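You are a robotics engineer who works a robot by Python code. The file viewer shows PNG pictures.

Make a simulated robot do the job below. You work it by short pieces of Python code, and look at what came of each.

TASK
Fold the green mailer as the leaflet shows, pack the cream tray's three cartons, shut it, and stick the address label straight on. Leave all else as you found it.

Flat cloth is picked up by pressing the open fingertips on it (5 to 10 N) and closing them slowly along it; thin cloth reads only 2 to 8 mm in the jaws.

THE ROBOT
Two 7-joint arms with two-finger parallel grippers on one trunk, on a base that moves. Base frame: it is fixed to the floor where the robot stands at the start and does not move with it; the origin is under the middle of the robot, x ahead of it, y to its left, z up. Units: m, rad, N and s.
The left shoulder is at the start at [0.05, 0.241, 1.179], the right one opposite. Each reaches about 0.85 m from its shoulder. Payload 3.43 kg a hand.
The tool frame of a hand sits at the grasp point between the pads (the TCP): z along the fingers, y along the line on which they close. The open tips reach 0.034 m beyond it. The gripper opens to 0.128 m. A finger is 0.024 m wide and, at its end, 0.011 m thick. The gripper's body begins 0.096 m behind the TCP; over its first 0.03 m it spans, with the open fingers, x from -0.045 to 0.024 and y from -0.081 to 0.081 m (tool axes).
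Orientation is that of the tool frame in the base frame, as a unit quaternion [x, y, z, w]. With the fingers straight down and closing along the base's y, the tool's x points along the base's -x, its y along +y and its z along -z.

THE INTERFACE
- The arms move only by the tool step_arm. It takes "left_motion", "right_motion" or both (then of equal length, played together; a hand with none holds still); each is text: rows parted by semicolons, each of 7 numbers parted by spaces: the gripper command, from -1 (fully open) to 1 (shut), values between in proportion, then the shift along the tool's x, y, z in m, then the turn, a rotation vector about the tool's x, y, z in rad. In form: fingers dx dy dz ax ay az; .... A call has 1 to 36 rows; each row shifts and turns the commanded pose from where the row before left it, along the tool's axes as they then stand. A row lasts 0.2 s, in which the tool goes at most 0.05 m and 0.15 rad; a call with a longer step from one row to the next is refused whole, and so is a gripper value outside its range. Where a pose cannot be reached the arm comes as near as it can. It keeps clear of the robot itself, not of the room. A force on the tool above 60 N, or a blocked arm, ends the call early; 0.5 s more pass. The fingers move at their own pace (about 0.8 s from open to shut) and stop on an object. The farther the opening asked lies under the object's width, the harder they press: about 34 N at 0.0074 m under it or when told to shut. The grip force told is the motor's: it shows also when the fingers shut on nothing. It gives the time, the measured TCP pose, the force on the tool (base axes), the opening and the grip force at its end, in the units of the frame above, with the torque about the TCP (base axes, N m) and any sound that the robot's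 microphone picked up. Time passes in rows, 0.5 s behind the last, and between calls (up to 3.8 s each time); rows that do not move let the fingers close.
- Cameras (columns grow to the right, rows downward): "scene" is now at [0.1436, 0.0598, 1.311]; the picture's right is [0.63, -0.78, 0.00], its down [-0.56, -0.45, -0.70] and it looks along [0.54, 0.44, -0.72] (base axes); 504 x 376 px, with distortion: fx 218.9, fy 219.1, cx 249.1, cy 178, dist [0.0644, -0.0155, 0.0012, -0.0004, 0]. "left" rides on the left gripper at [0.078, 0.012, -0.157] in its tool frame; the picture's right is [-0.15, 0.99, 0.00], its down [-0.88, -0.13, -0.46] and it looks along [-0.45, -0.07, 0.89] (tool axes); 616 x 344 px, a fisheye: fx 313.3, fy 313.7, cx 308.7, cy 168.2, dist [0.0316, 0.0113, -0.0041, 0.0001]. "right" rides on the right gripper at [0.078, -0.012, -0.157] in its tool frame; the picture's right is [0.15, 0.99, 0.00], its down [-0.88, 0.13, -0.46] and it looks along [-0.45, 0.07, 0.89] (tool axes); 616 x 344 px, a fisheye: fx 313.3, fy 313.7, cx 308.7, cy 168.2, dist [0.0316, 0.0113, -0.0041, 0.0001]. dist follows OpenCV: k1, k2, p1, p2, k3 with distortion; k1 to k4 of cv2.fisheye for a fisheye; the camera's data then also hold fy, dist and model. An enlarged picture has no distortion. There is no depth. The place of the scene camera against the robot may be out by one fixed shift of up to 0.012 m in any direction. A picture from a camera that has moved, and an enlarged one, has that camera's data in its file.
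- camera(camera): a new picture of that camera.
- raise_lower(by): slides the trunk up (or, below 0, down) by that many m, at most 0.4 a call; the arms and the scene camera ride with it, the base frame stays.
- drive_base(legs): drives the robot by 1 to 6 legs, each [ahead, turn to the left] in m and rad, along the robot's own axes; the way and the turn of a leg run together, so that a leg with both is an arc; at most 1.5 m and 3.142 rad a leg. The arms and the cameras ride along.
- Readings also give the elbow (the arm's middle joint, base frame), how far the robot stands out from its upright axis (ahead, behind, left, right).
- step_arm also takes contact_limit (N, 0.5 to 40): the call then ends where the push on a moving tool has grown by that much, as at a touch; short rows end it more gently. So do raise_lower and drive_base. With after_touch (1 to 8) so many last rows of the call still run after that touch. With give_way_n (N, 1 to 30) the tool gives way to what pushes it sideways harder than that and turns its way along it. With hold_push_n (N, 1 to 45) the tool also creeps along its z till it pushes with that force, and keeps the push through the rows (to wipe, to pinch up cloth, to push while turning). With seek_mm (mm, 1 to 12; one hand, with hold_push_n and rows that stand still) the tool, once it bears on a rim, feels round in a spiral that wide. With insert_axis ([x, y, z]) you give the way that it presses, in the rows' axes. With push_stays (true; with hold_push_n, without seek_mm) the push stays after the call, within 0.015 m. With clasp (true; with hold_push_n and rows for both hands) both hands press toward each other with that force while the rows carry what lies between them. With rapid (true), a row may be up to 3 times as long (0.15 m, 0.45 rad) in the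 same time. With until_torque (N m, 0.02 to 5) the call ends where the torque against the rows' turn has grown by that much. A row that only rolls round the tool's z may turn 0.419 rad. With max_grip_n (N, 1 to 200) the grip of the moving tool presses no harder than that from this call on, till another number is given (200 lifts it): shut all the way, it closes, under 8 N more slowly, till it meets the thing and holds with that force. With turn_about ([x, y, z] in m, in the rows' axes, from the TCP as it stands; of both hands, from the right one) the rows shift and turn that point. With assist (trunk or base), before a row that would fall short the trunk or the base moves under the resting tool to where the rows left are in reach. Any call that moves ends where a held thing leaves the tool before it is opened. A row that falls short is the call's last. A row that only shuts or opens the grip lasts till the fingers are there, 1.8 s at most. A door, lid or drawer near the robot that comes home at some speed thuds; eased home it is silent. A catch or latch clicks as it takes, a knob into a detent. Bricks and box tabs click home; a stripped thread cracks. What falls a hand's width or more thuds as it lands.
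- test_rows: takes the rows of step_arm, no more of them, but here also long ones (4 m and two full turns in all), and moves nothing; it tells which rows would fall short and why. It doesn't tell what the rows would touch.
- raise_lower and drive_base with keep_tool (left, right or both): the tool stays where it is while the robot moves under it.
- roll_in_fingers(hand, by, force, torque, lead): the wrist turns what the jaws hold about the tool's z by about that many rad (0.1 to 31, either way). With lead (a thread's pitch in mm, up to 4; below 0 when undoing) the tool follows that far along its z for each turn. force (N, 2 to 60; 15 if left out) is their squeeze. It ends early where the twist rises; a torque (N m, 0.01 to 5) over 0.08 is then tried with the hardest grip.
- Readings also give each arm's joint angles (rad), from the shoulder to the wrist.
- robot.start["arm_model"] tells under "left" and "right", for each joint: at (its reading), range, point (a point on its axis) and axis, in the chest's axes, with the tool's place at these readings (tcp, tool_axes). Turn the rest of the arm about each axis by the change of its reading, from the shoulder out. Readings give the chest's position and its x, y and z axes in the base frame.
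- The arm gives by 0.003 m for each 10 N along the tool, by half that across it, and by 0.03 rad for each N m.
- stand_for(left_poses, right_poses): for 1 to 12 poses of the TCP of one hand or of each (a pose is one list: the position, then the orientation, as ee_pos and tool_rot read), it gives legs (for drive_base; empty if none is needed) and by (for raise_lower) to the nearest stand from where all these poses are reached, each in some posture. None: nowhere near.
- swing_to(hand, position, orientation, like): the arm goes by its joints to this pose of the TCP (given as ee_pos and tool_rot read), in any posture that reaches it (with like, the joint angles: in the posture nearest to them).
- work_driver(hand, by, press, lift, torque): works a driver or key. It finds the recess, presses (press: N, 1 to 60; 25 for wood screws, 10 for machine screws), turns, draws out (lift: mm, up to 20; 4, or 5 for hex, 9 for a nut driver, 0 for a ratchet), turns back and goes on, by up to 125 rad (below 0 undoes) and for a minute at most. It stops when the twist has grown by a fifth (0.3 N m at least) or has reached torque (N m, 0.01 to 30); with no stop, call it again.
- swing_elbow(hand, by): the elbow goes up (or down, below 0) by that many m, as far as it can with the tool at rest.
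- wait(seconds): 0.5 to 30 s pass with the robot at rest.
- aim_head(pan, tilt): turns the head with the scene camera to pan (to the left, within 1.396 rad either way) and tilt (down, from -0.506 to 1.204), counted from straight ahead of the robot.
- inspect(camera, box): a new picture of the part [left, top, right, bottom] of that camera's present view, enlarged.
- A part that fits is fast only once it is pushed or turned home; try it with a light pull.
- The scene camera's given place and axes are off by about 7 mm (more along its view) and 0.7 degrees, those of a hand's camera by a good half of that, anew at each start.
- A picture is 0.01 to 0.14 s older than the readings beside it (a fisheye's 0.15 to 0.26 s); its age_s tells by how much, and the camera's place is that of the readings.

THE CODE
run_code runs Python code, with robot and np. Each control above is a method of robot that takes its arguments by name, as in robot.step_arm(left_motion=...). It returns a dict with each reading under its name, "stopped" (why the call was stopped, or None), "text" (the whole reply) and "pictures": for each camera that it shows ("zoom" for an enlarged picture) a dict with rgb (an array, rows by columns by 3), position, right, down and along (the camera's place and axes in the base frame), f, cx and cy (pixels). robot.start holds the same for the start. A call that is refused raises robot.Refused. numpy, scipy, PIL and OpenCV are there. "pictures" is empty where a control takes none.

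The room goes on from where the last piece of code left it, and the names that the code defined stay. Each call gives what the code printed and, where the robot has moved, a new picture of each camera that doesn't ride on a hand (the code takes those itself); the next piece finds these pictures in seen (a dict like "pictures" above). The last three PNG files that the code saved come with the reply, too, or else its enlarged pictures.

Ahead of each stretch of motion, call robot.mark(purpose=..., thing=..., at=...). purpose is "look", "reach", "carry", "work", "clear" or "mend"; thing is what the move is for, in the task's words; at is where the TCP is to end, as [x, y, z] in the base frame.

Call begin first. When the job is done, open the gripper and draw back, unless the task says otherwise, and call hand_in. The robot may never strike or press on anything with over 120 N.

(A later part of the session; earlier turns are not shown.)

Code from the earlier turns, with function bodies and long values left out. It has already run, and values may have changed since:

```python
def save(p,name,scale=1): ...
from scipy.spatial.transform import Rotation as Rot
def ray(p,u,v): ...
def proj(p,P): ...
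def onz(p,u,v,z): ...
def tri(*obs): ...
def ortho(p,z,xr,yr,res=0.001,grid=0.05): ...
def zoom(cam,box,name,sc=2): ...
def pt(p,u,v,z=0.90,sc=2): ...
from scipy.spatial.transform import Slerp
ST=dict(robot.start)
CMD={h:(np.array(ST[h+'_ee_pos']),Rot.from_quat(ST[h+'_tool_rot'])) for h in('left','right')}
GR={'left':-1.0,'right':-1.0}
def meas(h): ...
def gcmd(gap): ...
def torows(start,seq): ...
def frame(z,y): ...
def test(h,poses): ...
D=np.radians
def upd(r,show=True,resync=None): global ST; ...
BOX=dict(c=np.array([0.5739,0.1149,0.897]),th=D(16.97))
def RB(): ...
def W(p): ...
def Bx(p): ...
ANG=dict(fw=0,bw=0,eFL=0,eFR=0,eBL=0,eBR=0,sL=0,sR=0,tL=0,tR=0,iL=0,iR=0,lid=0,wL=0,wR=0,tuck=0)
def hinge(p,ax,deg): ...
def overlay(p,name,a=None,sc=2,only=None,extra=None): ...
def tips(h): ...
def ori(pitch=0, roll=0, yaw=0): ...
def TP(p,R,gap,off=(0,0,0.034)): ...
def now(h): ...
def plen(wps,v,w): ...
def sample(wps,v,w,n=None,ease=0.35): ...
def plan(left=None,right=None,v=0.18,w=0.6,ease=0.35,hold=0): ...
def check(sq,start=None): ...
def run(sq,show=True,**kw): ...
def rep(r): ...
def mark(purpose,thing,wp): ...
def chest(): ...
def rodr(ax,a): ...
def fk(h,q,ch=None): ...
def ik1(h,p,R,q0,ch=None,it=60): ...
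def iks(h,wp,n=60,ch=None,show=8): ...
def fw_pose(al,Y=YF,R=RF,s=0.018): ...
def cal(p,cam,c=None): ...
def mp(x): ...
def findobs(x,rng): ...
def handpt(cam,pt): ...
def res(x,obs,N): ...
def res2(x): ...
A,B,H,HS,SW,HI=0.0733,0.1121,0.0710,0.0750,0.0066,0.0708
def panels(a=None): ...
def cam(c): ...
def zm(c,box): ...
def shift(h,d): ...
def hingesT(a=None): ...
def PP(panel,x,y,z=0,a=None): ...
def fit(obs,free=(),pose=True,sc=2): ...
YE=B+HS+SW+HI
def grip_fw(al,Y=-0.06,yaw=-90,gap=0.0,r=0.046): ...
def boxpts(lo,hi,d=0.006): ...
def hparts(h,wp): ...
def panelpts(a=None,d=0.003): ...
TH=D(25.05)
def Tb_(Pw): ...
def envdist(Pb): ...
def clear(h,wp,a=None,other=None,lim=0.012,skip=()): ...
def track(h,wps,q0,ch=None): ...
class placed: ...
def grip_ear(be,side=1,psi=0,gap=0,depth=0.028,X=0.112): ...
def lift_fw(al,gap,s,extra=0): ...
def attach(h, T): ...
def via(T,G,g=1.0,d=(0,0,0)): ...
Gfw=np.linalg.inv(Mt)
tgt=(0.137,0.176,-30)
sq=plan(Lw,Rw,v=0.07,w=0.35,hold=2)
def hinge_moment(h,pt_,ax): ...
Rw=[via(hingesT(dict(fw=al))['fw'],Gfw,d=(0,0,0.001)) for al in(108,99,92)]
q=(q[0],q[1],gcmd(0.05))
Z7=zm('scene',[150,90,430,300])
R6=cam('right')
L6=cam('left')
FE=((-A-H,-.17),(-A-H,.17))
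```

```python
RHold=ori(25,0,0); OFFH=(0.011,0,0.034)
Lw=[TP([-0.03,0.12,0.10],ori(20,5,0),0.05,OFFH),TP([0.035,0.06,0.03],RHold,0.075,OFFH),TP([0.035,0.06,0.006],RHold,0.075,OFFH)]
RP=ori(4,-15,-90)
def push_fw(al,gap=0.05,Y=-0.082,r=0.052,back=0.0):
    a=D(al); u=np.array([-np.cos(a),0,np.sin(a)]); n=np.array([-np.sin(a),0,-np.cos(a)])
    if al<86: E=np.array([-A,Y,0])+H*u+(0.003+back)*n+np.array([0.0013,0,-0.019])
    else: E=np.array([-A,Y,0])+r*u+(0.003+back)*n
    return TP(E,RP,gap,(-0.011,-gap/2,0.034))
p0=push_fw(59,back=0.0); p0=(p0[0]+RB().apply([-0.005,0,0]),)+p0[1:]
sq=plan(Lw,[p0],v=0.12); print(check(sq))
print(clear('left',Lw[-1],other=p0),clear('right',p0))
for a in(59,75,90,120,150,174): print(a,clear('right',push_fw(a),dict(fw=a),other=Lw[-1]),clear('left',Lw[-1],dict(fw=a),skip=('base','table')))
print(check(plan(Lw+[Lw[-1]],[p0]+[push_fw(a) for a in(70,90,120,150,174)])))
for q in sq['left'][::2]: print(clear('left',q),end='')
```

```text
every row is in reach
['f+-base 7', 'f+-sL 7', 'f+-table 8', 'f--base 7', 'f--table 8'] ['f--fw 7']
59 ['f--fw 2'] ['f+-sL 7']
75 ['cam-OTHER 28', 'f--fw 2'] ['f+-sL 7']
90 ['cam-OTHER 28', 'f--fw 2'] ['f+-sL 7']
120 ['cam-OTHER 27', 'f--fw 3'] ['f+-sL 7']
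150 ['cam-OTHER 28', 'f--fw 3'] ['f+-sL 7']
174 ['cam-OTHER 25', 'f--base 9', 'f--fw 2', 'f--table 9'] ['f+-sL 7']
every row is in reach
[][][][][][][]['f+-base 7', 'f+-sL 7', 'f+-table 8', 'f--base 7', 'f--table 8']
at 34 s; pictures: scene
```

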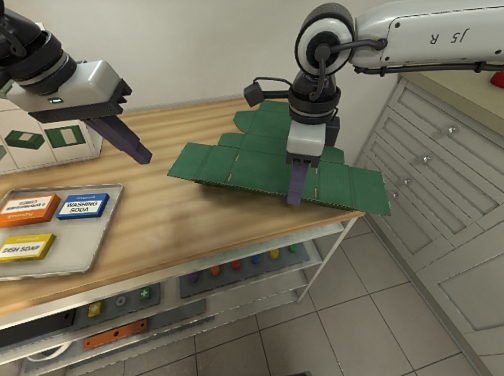

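```python
hold=TP([0.035,0.06,-0.007],RHold,0.075,OFFH)
mark('reach','green mailer: hold the base',hold); run(sq,False)
run(plan([hold],v=0.025,ease=0.1,hold=2))
Rw=[push_fw(a) for a in(62,74,85,100,115,130,145,160,172)]
mark('work','green mailer: crease the front wall',Rw[-1])
r=run(plan(None,Rw,v=0.04,hold=3),contact_limit=12)
Z8=zm('scene',[150,90,430,300]); R7=cam('right'); L7=cam('left')
overlay(Z8,'a.png',dict(fw=172)); overlay(R7,'b.png',dict(fw=172)); overlay(L7,'c.png',dict(fw=172))
```

```text
t 38.5 stopped: None ["left joints allow a turn about the tool's z of: [0.698, -5.585]"]
  left tip [0.0465 0.0585 0.0044] err [ 0.0014 -0.0015  0.0067] 0.004 F [-2.1  1.7 12.4] T [0.18 0.05 0.04] gap 0.0752 grip 0.4 q [1.4, 0.028, -1.478, 1.211, -2.087, 1.292, -2.288]
  right tip [-0.092  -0.0709  0.0452] err [-0.0007  0.0006  0.0003] 0.007 F [-0.1 -0.3  0. ] T [-0.02  0.02  0.01] gap 0.0496 grip 0.1 q [1.787, 0.93, -1.796, 2.115, -1.546, 1.201, -0.04]
  chest [0.0938, 0.0158, 1.1797]
t 43.3 stopped: stopped in row 15 (right hand): the force on the tool changed by as much as was asked; the commanded pose now lies on the row's line, as far along as the tool got ["right joints allow a turn about the tool's z of: [3.316, -2.618]", "stopped in row 15 (right hand): the force on the tool changed by as much as was asked; the commanded pose now lies on the row's line, as far along as the tool got"]
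  left tip [0.0475 0.0604 0.0049] err [0.0023 0.0003 0.0071] 0.009 F [-0.5 -0.8  2. ] T [ 0.07 -0.01 -0.03] gap 0.0751 grip 0.2 q [1.401, 0.03, -1.482, 1.216, -2.093, 1.29, -2.279]
  right tip [-0.0057 -0.0707  0.0396] err [0. 0. 0.] 0.000 F [-1.8 -0.7  3.8] T [-0.07  0.16 -0.02] gap 0.05 grip 0.3 q [1.738, 0.862, -1.782, 1.778, -1.45, 1.206, -0.332]
  chest [0.095, 0.0131, 1.1792]
at 43 s; pictures: scene, a.png, b.png, c.png
```

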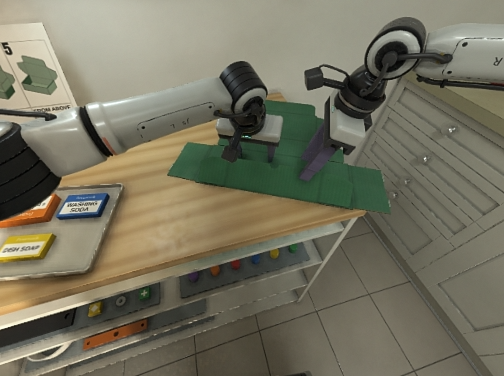

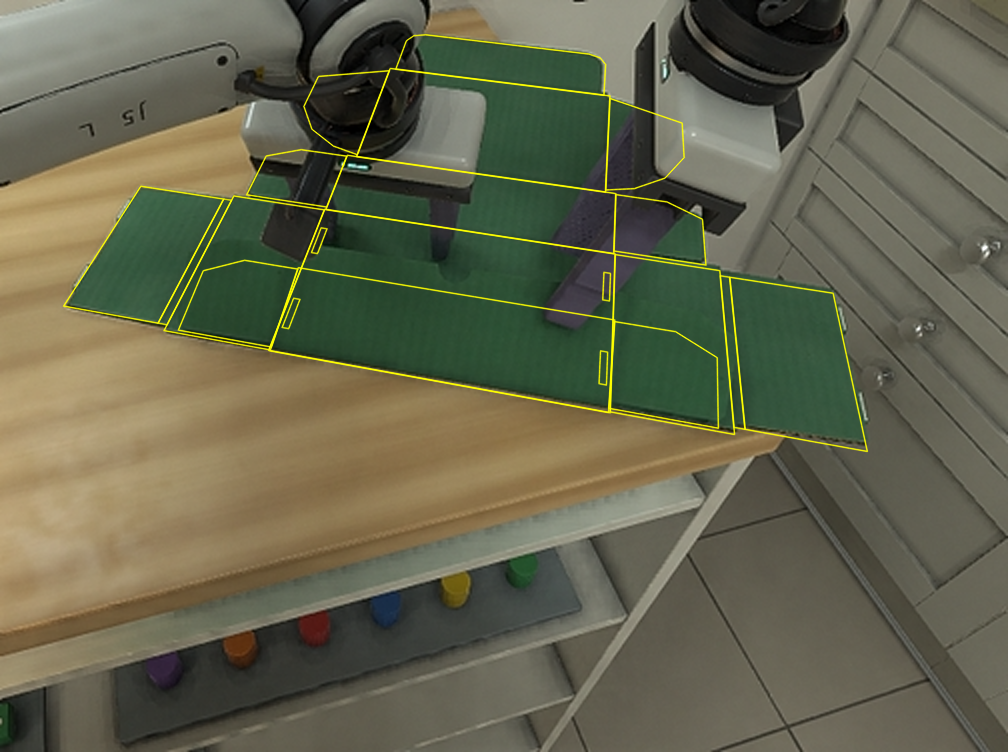

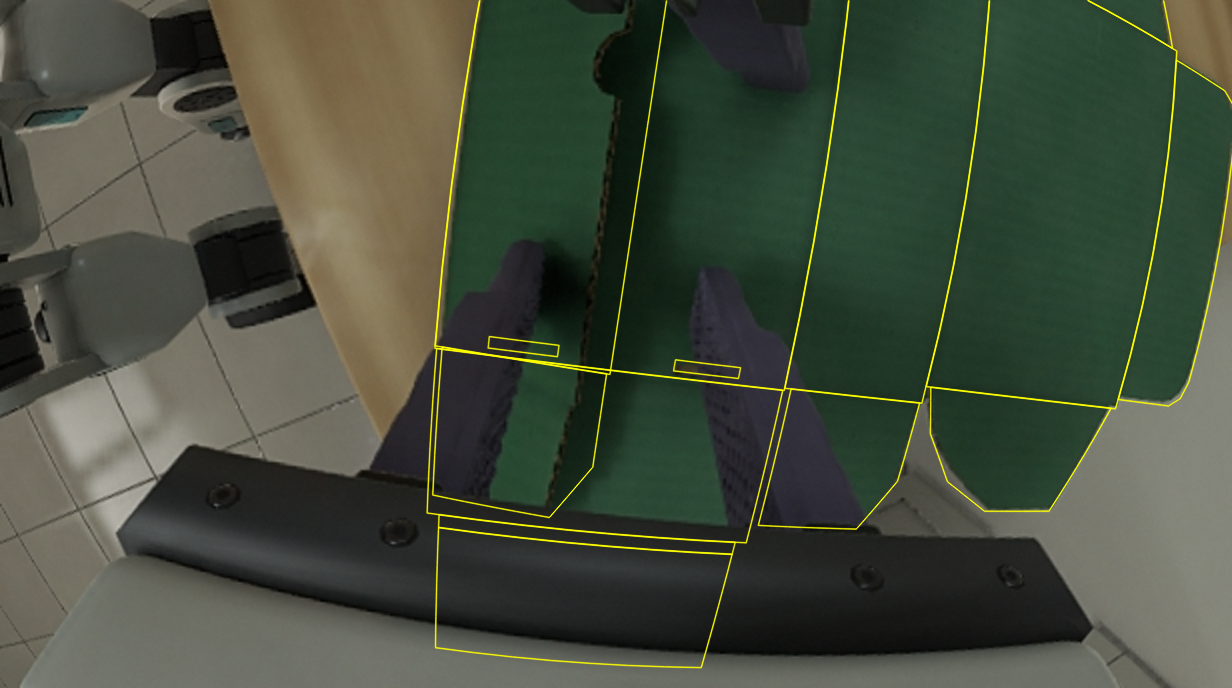

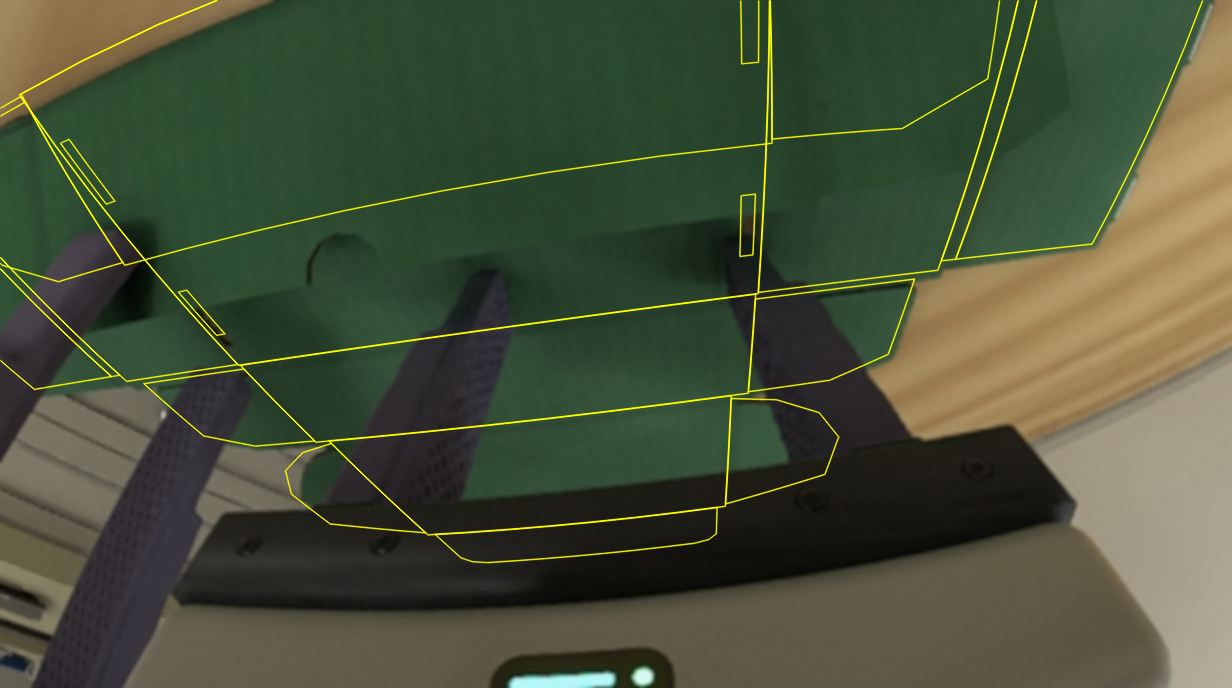

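```python
ANG['fw']=140
fit([(Z8,'iL',(-.0672,YE),(65,306)),(Z8,'iL',(.0672,YE),(140,187)),(Z8,'iR',(-.0672,-YE),(865,444)),(Z8,'iR',(.0672,-YE),(832,290)),(Z8,'wL',(.2554,.1662),(318,75)),
     (R7,'fw',FE,(609,150)),(R7,'fw',FE,(585,340)),(R7,'fw',FE,(629,10))],['fw'])
CMD['left']=meas('left')
print('M',hinge_moment('right',[-A,-0.06,0],[0,1,0]))
r=upd(robot.wait(seconds=1.0),False); rep(r); print('M',hinge_moment('right',[-A,-0.06,0],[0,1,0]))
zoom('scene',[300,150,400,235],'a.png'); zoom('scene',[160,135,260,205],'b.png');
```

```text
box [0.6433 0.056  0.8828] -3.26 {'fw': 138.5} res [0.3 0.7 1.2 0.9 0.8 0.2 0.7 0.4]
M -0.21041062101206118
t 44.3 stopped: None []
  left tip [0.0457 0.0604 0.0049] err [-0.0001 -0.      0.    ] 0.000 F [ 1.9 -1.3  2.8] T [ 0.   -0.08 -0.05] gap 0.0751 grip 0.2 q [1.401, 0.03, -1.482, 1.216, -2.093, 1.288, -2.279]
  right tip [-0.0083 -0.0704  0.0396] err [-0.0002 -0.0002  0.    ] 0.015 F [-1.3  0.4  4.7] T [-0.05  0.19  0.  ] gap 0.0499 grip 1.0 q [1.74, 0.869, -1.784, 1.794, -1.468, 1.197, -0.312]
  chest [0.0948, 0.013, 1.1793]
M -0.20344933545383667
at 44 s; pictures: scene, a.png, b.png
```

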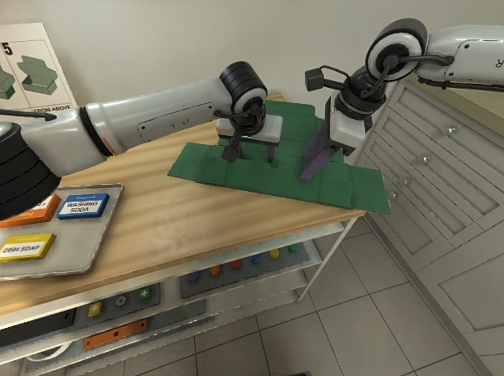

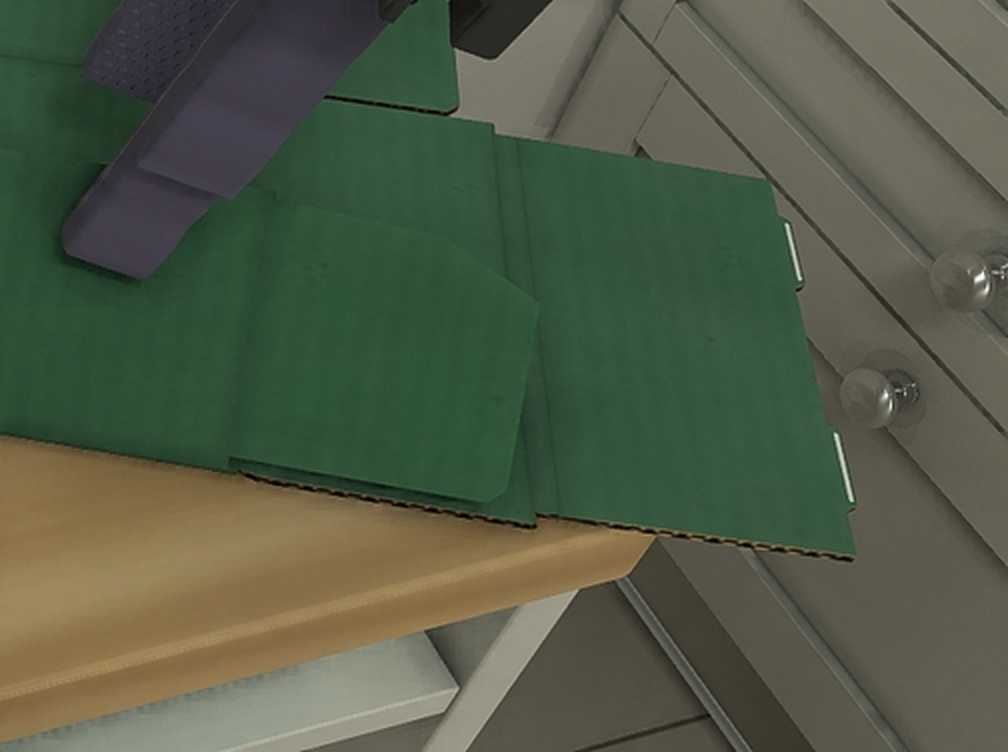

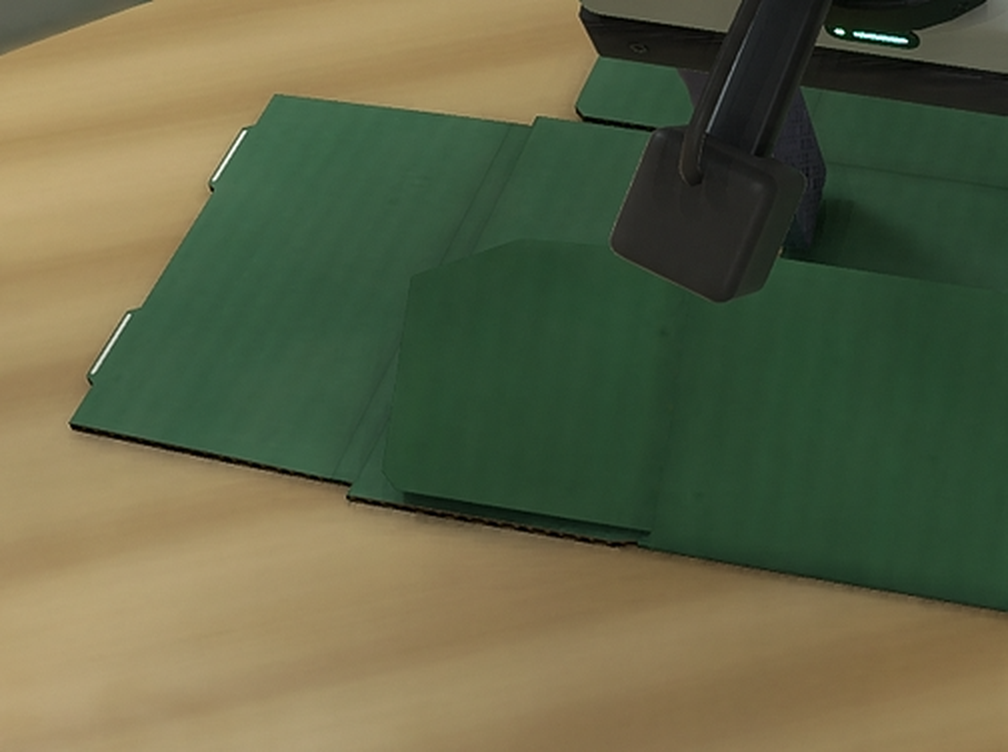

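```python
Rw=[push_fw(a,back=0.001) for a in(125,110,95,84,72)]+[push_fw(62,back=0.002)]
mark('clear','green mailer: front wall',Rw[-1])
sq=plan([shift('left',[0,0,-0.004])]*1,Rw,v=0.06,hold=1); sq['left']=[sq['left'][-1]]*len(sq['left']); run(sq)
Z8=zm('scene',[150,90,430,300]); R7=cam('right'); L7=cam('left')
overlay(Z8,'a.png',dict(fw=69)); overlay(R7,'b.png',dict(fw=69)); overlay(L7,'c.png',dict(fw=69))
```

```text
t 46.9 stopped: None ["left joints allow a turn about the tool's z of: [0.698, -5.585]", "right joints allow a turn about the tool's z of: [2.967, -2.967]"]
  left tip [0.0457 0.0604 0.0047] err [-0.0001 -0.      0.0038] 0.000 F [-1.9  0.2  8.3] T [0.03 0.04 0.03] gap 0.0751 grip 0.0 q [1.401, 0.03, -1.482, 1.213, -2.093, 1.288, -2.279]
  right tip [-0.0855 -0.0711  0.0438] err [-0.0012  0.0002 -0.0022] 0.020 F [-0.4 -0.7 -0.4] T [ 0.01 -0.02  0.02] gap 0.0494 grip 0.1 q [1.766, 0.935, -1.78, 2.105, -1.571, 1.203, -0.049]
  chest [0.0946, 0.0131, 1.1793]
at 47 s; pictures: scene, a.png, b.png, c.png
```

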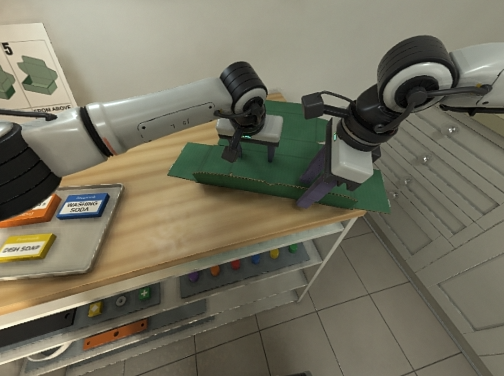

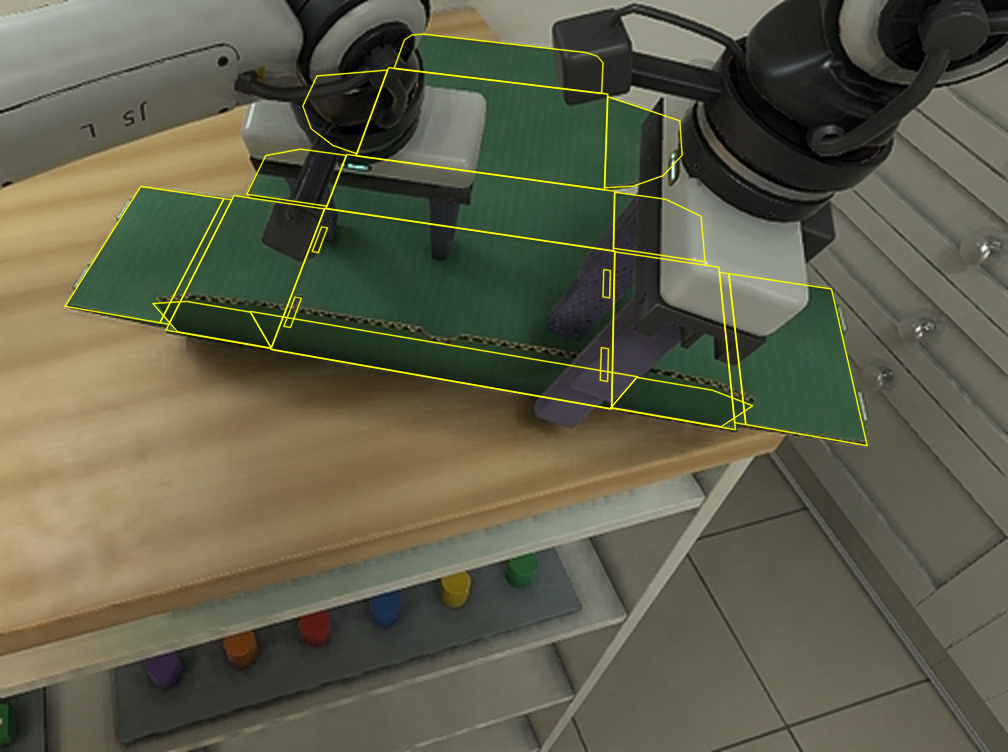

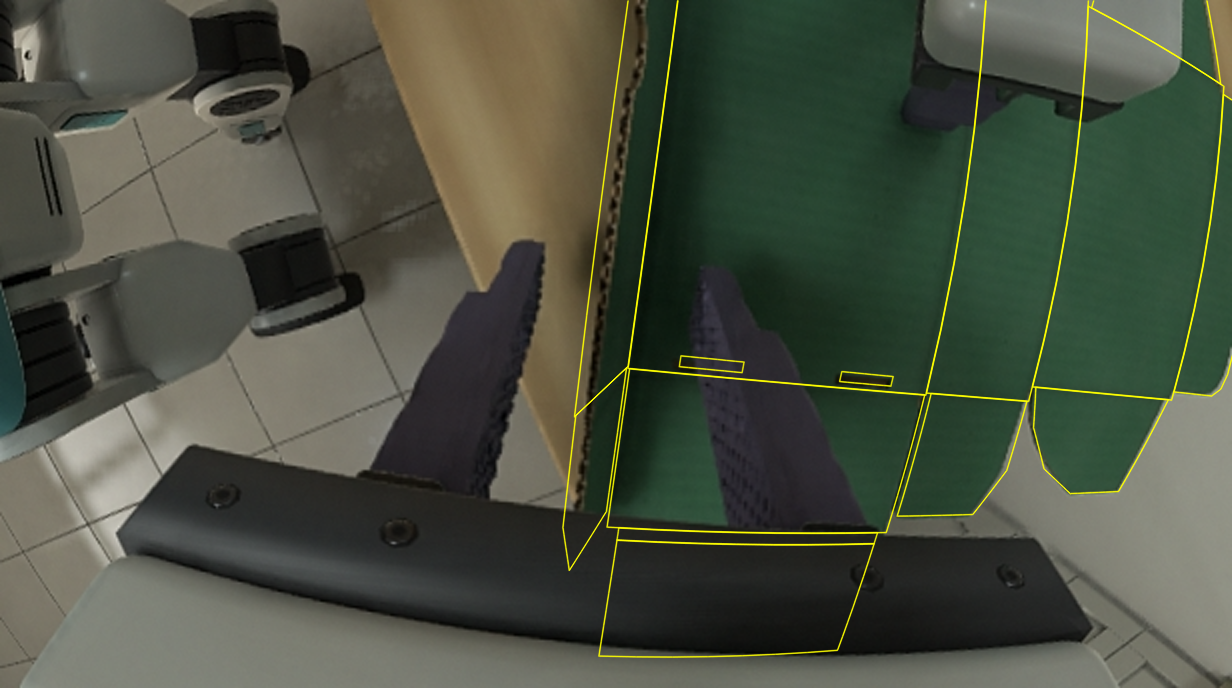

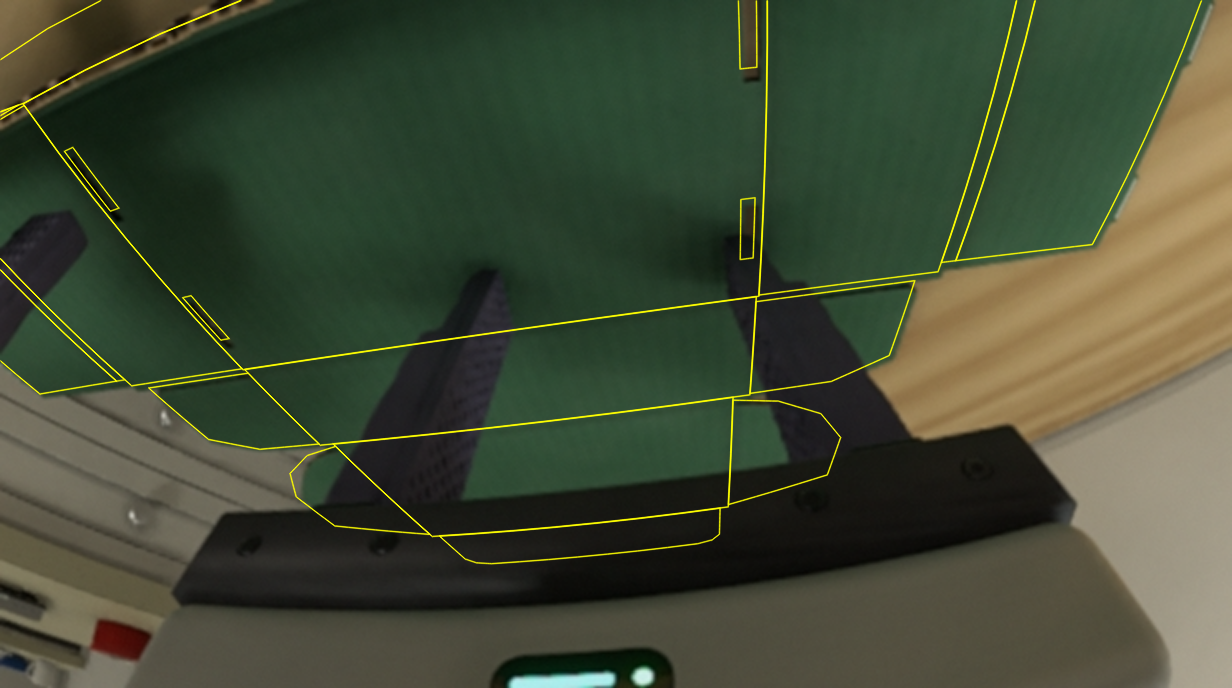

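```python
CMD['right']=meas('right'); ANG['fw']=74
fit([(Z8,'fw',FE,(300,309)),(Z8,'fw',FE,(520,347)),(R7,'fw',FE,(609,230)),(R7,'fw',FE,(586,450))],['fw'],pose=False)
print(Tb_(BOX['c']),np.degrees(BOX['th']-TH))
print('ear edge v',Tb_(W([[0.10,-.1775,0],[0.124,-.1775,0],[0.10,-.15,0],[0.124,-.15,0]]))[:,1])
q0=np.array(ST['right_joint angles'])
for dz in(0,-0.05,-0.1):
  for side in(-1,):
    ch=(chest()[0]+[0,0,dz],chest()[1]); wps=[grip_ear(b,side) for b in range(0,136,15)]
    sols=iks('right',wps[0],n=40,ch=ch,show=0); best=[]
    for m,q,e in sols:
        mm,qs=track('right',wps,q,ch)
        if mm is not None and q[5]>0: best.append((mm,qs,e))
    best.sort(key=lambda x:-x[0]); print(dz,len(sols),[(round(b[0],2),np.round(b[1][0],2),np.round(b[1][-1],2)) for b in best[:2]])
for b in(0,30,60,90,110,125,137): print(b,clear('right',grip_ear(b,-1,gap=0.003),dict(bw=b)))
```

```text
box [0.6433 0.056  0.8828] -3.26 {'fw': 72.8} res [1.4 0.8 1.9 0.6]
[[0.154  0.1666 0.002 ]] -28.306089745353333
ear edge v [-0.0371 -0.0485 -0.0129 -0.0243]
  none
0 0 []
-0.05 17 [(np.float64(0.47), array([ 0.87,  0.77, -0.91,  0.55, -0.36,  1.54, -0.34]), array([ 0.41,  0.94, -0.42,  1.18, -0.51,  1.3 , -2.51])), (np.float64(0.46), array([ 0.86,  0.77, -0.88,  0.55, -0.39,  1.54, -0.33]), array([ 0.4 ,  0.93, -0.39,  1.18, -0.54,  1.31, -2.49]))]
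-0.1 15 [(np.float64(0.57), array([ 0.86,  0.89, -0.86,  0.78, -0.36,  1.44, -0.22]), array([ 0.41,  0.99, -0.33,  1.3 , -0.54,  1.27, -2.37])), (np.float64(0.55), array([ 0.91,  0.91, -1.  ,  0.78, -0.25,  1.42, -0.26]), array([ 0.47,  1.06, -0.49,  1.3 , -0.41,  1.23, -2.45]))]
0 ['f+-eBR 2', 'f--eBR 2']
30 ['f+-eBR 2', 'f--eBR 2']
60 ['f+-eBR 2', 'f--eBR 2']
90 ['f+-eBR 2', 'f--eBR 2']
110 ['f+-eBR 2', 'f--eBR 2']
125 ['f+-eBR 2', 'f--eBR 2']
137 ['f+-eBR 2', 'f--eBR 2', 'f--sR 6', 'f--tR 6', 'f--iR 6', 'f--table 12']
at 47 s; pictures: none, as the robot has not moved
```

```python
tgt=(0.134,0.160,-29.5)
GL=attach('left',np.eye(4)); GLc=GL.copy(); GLc[2,3]-=0.005
up=shift('right',[0.0,-0.012,0.045])
with placed(*tgt):
    Ls=via(np.eye(4),GLc,GR['left']); Lup=via(np.eye(4),GL,GR['left'],d=(-0.005,0.01,0.05))
    Lpark=TP([-0.03,0.27,0.11],ori(25,10,0),0.075)
    pre=grip_ear(0,-1,gap=0.035,depth=-0.02)
    Sx=Slerp([0,1],Rot.concatenate([CMD['right'][1],pre[1]]))
    def TPw(p,R,gap): return (W(p)-R.apply([0,0,0.034]),R,gcmd(gap))
    Rw=[up,TPw([0.0,-0.16,0.105],Sx(0.4),0.04),TPw([0.10,-0.20,0.055],Sx(0.85),0.035),pre]
    sq=plan(None,Rw,v=0.15); print(len(sq['right']),check(sq))
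    print(check(plan(None,Rw+[grip_ear(b,-1) for b in(0,30,60,90,120,136)])))
    for q in sq['right'][3::2]: print(clear('right',q,lim=0.02),end='')
    print(clear('left',Lpark,dict(bw=135),lim=0.03),clear('left',Lpark,dict(bw=110),lim=0.03))
```

```text
21 right hand would fall short: row 20, 21 (row 20: the arm is stretched; short by 0.01 m and 0.035 rad; the last pose is in reach with the trunk moved by -0.15 m; with assist the robot looks for a place from which the rows are in reach)
right hand would fall short: row 10 (row 10: the arm is stretched; short by 0.02 m and 0.087 rad; another posture of the arm reaches the last pose; with assist the robot looks for a place from which the rows are in reach)
[][][][][][][][][][] []
at 47 s; pictures: scene
```

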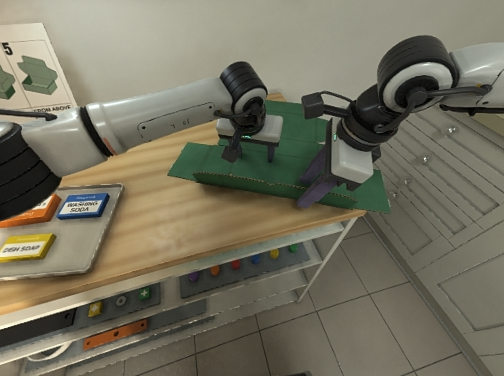

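```python
pre=grip_ear(0,-1,gap=0.035,depth=-0.016)
for dx in(0.06,0.08):
    ch=(chest()[0]+chest()[1][:,0]*dx,chest()[1]); wps=[pre]+[grip_ear(b,-1) for b in range(0,136,15)]
    sols=iks('right',wps[0],n=40,ch=ch,show=0); best=[]
    for m,q,e in sols:
        mm,qs=track('right',wps,q,ch)
        if mm is not None and q[5]>0: best.append((mm,qs,e))
    best.sort(key=lambda x:-x[0]); print(dx,len(sols),[(round(b[0],2),np.round(b[1][0],2),np.round(b[1][-1],2)) for b in best[:1]],Tb_(ch[0]))
print(tri((R6,415/2,150/2),(R7,335/2,275/2)))
save(R6,'a.png',2); save(R7,'b.png',2)
```

```text
0.06 13 [(np.float64(0.38), array([ 0.6 ,  0.87, -0.72,  0.63, -0.39,  1.62, -0.43]), array([ 0.09,  0.88, -0.15,  1.29, -0.61,  1.34, -2.56]))] [[-0.3019  0.3517  0.2986]]
0.08 14 [(np.float64(0.43), array([ 0.49,  0.93, -0.68,  0.77, -0.35,  1.57, -0.44]), array([-0.01,  0.9 , -0.09,  1.37, -0.6 ,  1.33, -2.57]))] [[-0.282   0.3489  0.2986]]
(array([ 0.2224, -0.1114,  0.245 ]), [np.float64(0.003253230684772815), np.float64(0.003253230684772918)])
at 47 s; pictures: a.png, b.png
```

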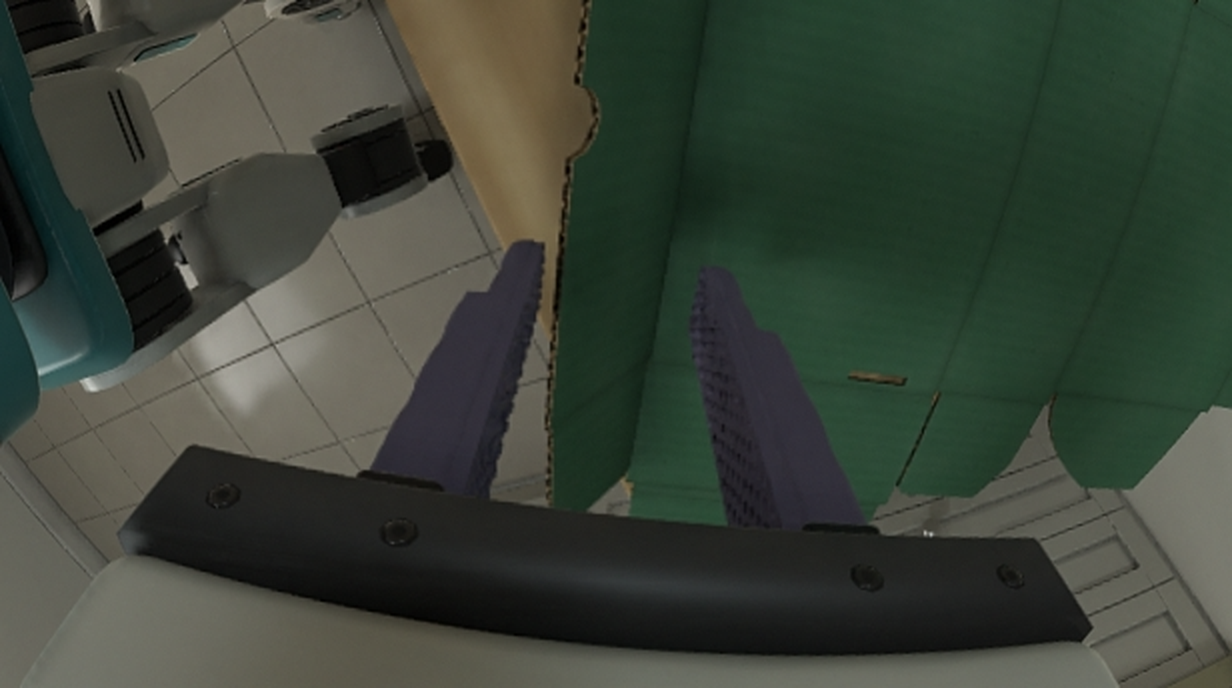

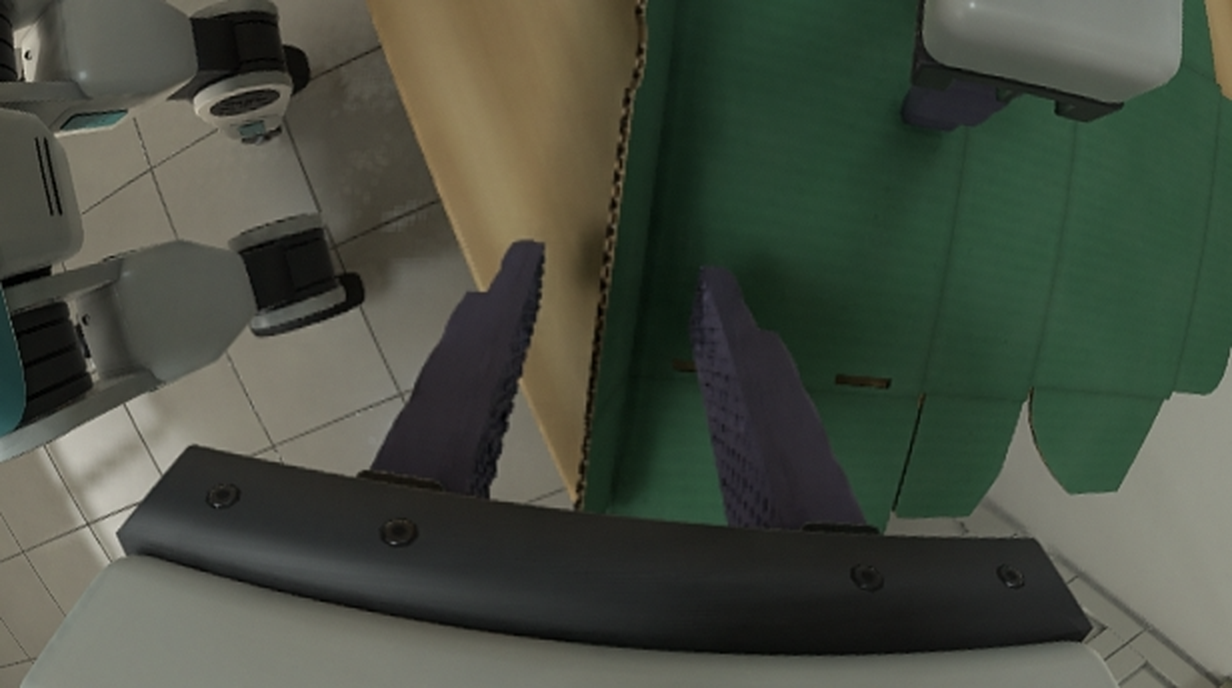

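```python
fwd=RB().inv().apply(chest()[1][:,0])*0.08
Lpark=TP(np.array([-0.03,0.27,0.11])-fwd,ori(25,10,0),0.075)
Sx=Slerp([0,1],Rot.concatenate([CMD['right'][1],pre[1]]))
Rmid=TPw(np.array([0.035,-0.18,0.11])-fwd,Sx(0.4),0.04)
sq=plan([shift('left',[-0.003,0.005,0.035]),TP([-0.02,0.15,0.10],ori(25,5,0),0.075),Lpark],[shift('right',[0.0,-0.01,0.04]),Rmid],v=0.16)
t=check(sq); print(t)
for i in range(0,len(sq['left']),2): print(clear('left',sq['left'][i],lim=0.01,other=sq['right'][i]),clear('right',sq['right'][i],lim=0.01),end='')
if t.startswith('every'):
    mark('clear','green mailer',Lpark); run(sq,False)
    mark('reach','green mailer: back ear',pre)
    r=upd(robot.drive_base(legs=[[0.08,0.0]]),False)
    for h in CMD: CMD[h]=meas(h)
    rep(r)
    Z9=zm('scene',[150,90,470,330]); overlay(Z9,'a.png')
```

```text
every row is in reach
[] [][] [][] [][] [][] [][] []t 51.1 stopped: None []
  left tip [-0.0309  0.2692  0.1082] err [0. 0. 0.] 0.000 F [-0.2  0.5  0.6] T [-0.02 -0.02 -0.03] gap 0.0751 grip 0.1 q [1.417, 0.859, -1.208, 1.908, -1.712, 1.386, -2.51]
  right tip [ 0.0382 -0.1807  0.1089] err [0. 0. 0.] 0.000 F [ 0.1 -0.4  0.1] T [ 0.   -0.02 -0.01] gap 0.0398 grip 0.1 q [1.681, 1.388, -1.686, 1.628, -0.796, 1.375, -0.562]
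  chest [0.1729, 0.037, 1.1799]
at 51 s; pictures: scene, a.png
```

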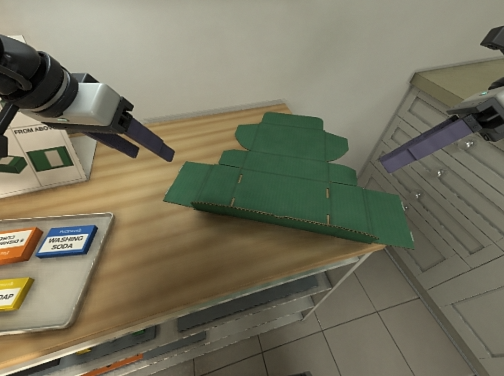

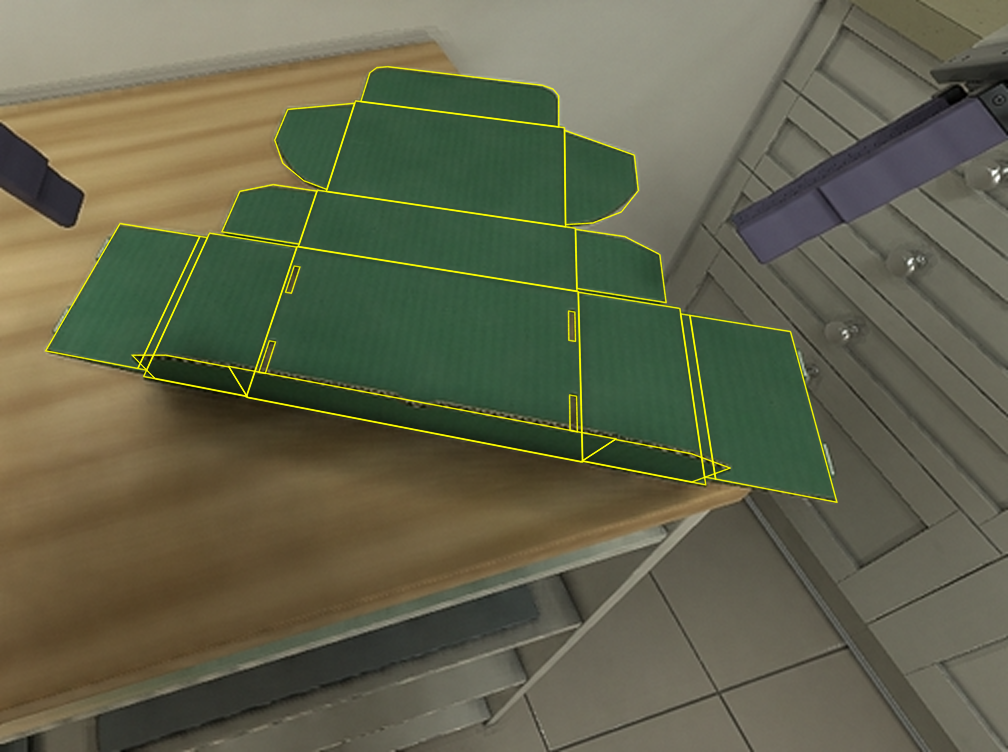

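```python
S2=cam('scene')
for uv in((748,497),(965,750)): print('cabinet foot',Tb_(pt(Z9,*uv,0.0)))
for uv in((412,74),(470,115),(503,140)): print('counter edge',[Tb_(onz(S2,*uv,z))[0] for z in(0.85,0.92)])
Sx=Slerp([0,1],Rot.concatenate([CMD['right'][1],pre[1]]))
Rw=[TPw([0.10,-0.197,0.055],Sx(0.75),0.035),pre]
sq=plan(None,Rw,v=0.13); print(check(sq)); print(check(plan(None,Rw+[grip_ear(b,-1) for b in(0,30,60,90,120,136)])))
for q in sq['right'][1::2]: print(clear('right',q,lim=0.02),end='')
print(Tb_(W(hparts('right',pre)['wrist'])).min(0))
```

```text
cabinet foot [[ 0.2121 -0.63   -0.8808]]
cabinet foot [[-0.2291 -0.6839 -0.8808]]
counter edge [array([ 0.6474, -0.6431, -0.0308]), array([ 0.528 , -0.4929,  0.0392])]
counter edge [array([ 0.3284, -0.5963, -0.0308]), array([ 0.2587, -0.4534,  0.0392])]
counter edge [array([ 0.1964, -0.5693, -0.0308]), array([ 0.1473, -0.4307,  0.0392])]
every row is in reach
every row is in reach
[][][][][][][-0.0303 -0.3625 -0.0419]
at 51 s; pictures: scene
```

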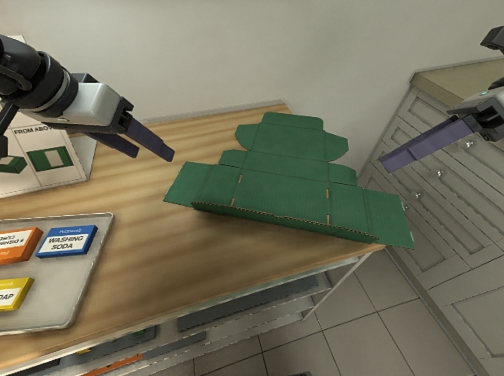

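```python
mark('reach','green mailer: back ear',pre); run(sq)
R8=cam('right'); overlay(R8,'a.png',extra=tips('right')); overlay(zm('scene',[300,140,440,250]),'b.png',extra=tips('right'))
```

```text
t 54.6 stopped: None ["right joints allow a turn about the tool's z of: [3.84, -2.443]"]
  left tip [-0.0308  0.2693  0.1084] err [0.0001 0.0001 0.0002] 0.000 F [ 0.4 -0.5  0.6] T [ 0.01 -0.01 -0.01] gap 0.0751 grip 0.0 q [1.417, 0.86, -1.208, 1.908, -1.712, 1.386, -2.51]
  right tip [ 0.1107 -0.194  -0.0002] err [-0.0013 -0.0005  0.0009] 0.004 F [-0.7  0.5  0.3] T [ 0.01  0.   -0.02] gap 0.0355 grip 0.1 q [0.925, 1.04, -1.696, 0.787, 0.298, 1.559, -0.709]
  chest [0.1729, 0.037, 1.1799]
at 55 s; pictures: scene, a.png, b.png
```

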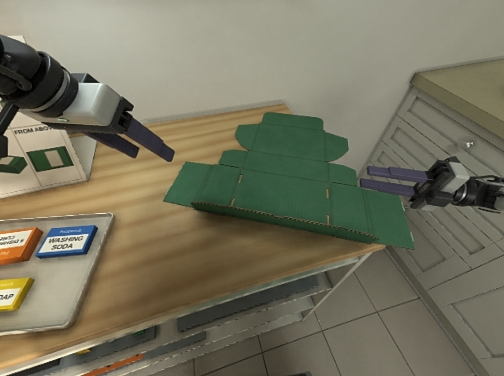

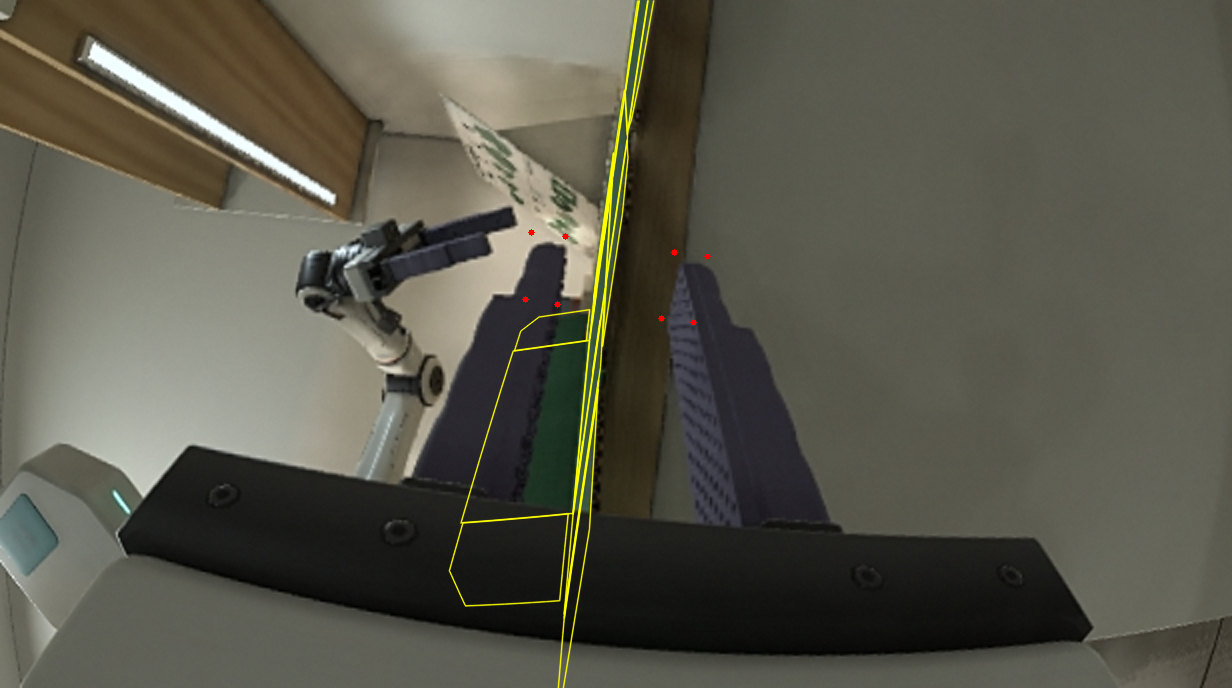

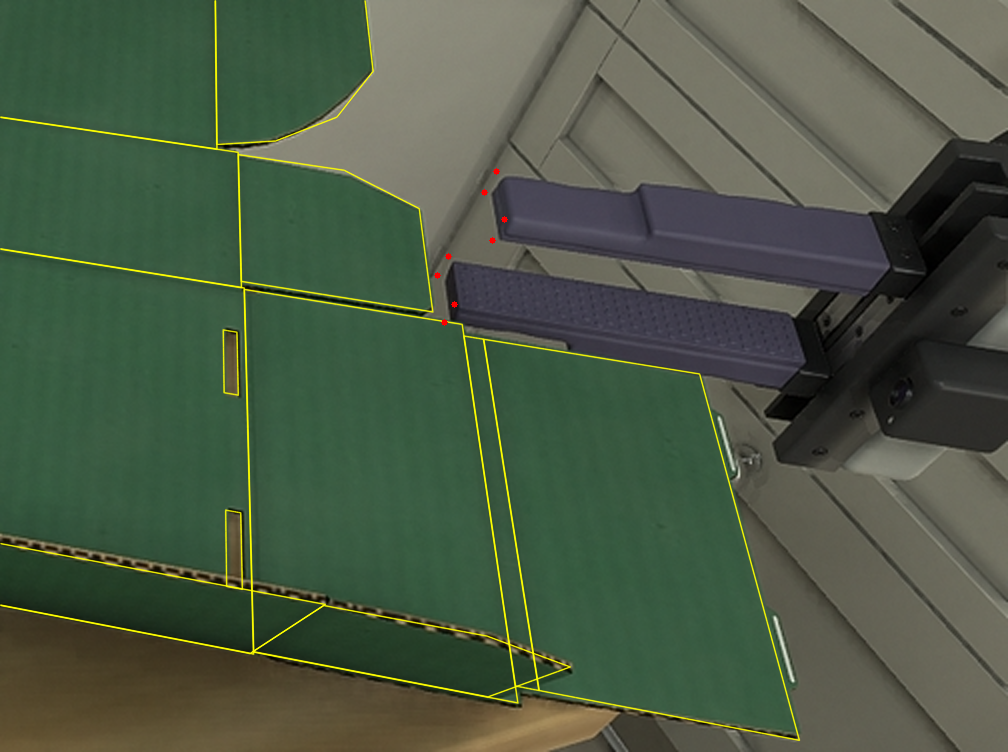

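```python
def grip_ear(be,gap=0,depth=0.028,X=0.112,dz=0.0):
    Rw=Rot.from_euler('y',-D(be)); R=Rw*frame([0,1,0],[0,0,-1])
    return TP(np.array([A,0,-0.0015+dz])+Rw.apply([X-A,-.1775+depth,0]),R,gap)
g0=grip_ear(0,X=0.113); mark('reach','green mailer: back ear',g0)
sq=plan(None,[grip_ear(0,0.018,X=0.113)],v=0.06); sq['right']+=[g0]*3; run(sq)
Rw=[grip_ear(b,X=0.113,dz=0.0005) for b in(15,30,45,60,75,90,105,120,135)]
mark('work','green mailer: fold up the back wall',Rw[-1])
r=run(plan(None,Rw,v=0.05,w=0.55,hold=2),contact_limit=10)
print('M',hinge_moment('right',[A,-0.15,0],[0,1,0]))
Z9=zm('scene',[130,40,470,300]); overlay(Z9,'a.png',dict(bw=135)); overlay(cam('right'),'b.png',dict(bw=135)); overlay(cam('left'),'c.png',dict(bw=135))
```

```text
t 57.3 stopped: None ["right joints allow a turn about the tool's z of: [3.84, -2.443]"]
  left tip [-0.0308  0.2694  0.1084] err [0.0001 0.0002 0.0002] 0.000 F [-0.4 -0.4  0.1] T [0.02 0.05 0.02] gap 0.0751 grip 0.2 q [1.419, 0.859, -1.208, 1.908, -1.71, 1.388, -2.51]
  right tip [ 0.111  -0.1494 -0.0022] err [-0.002   0.0001 -0.0007] 0.002 F [-0.5  0.3 -0.7] T [ 0.02  0.03 -0.02] gap 0.0018 grip 34.4 q [0.976, 1.028, -1.74, 0.915, 0.321, 1.428, -0.733]
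  chest [0.1727, 0.0381, 1.1789]
t 63.0 stopped: None ["right joints allow a turn about the tool's z of: [6.283, 0.0]"]
  left tip [-0.0308  0.2695  0.1085] err [0.0001 0.0003 0.0003] 0.000 F [-0.5 -0.3  0.7] T [ 0.01 -0.01  0.03] gap 0.0751 grip 0.0 q [1.417, 0.86, -1.208, 1.908, -1.712, 1.386, -2.51]
  right tip [ 0.0429 -0.149   0.0273] err [-0.0023  0.0005  0.0002] 0.003 F [-0.7  0.5  1. ] T [-0.01  0.16 -0.04] gap 0.0018 grip 34.5 q [0.442, 1.262, -1.044, 1.379, 0.061, 1.208, -3.011]
  chest [0.1728, 0.0379, 1.1822]
M 0.17027019456670145
at 63 s; pictures: scene, a.png, b.png, c.png
```

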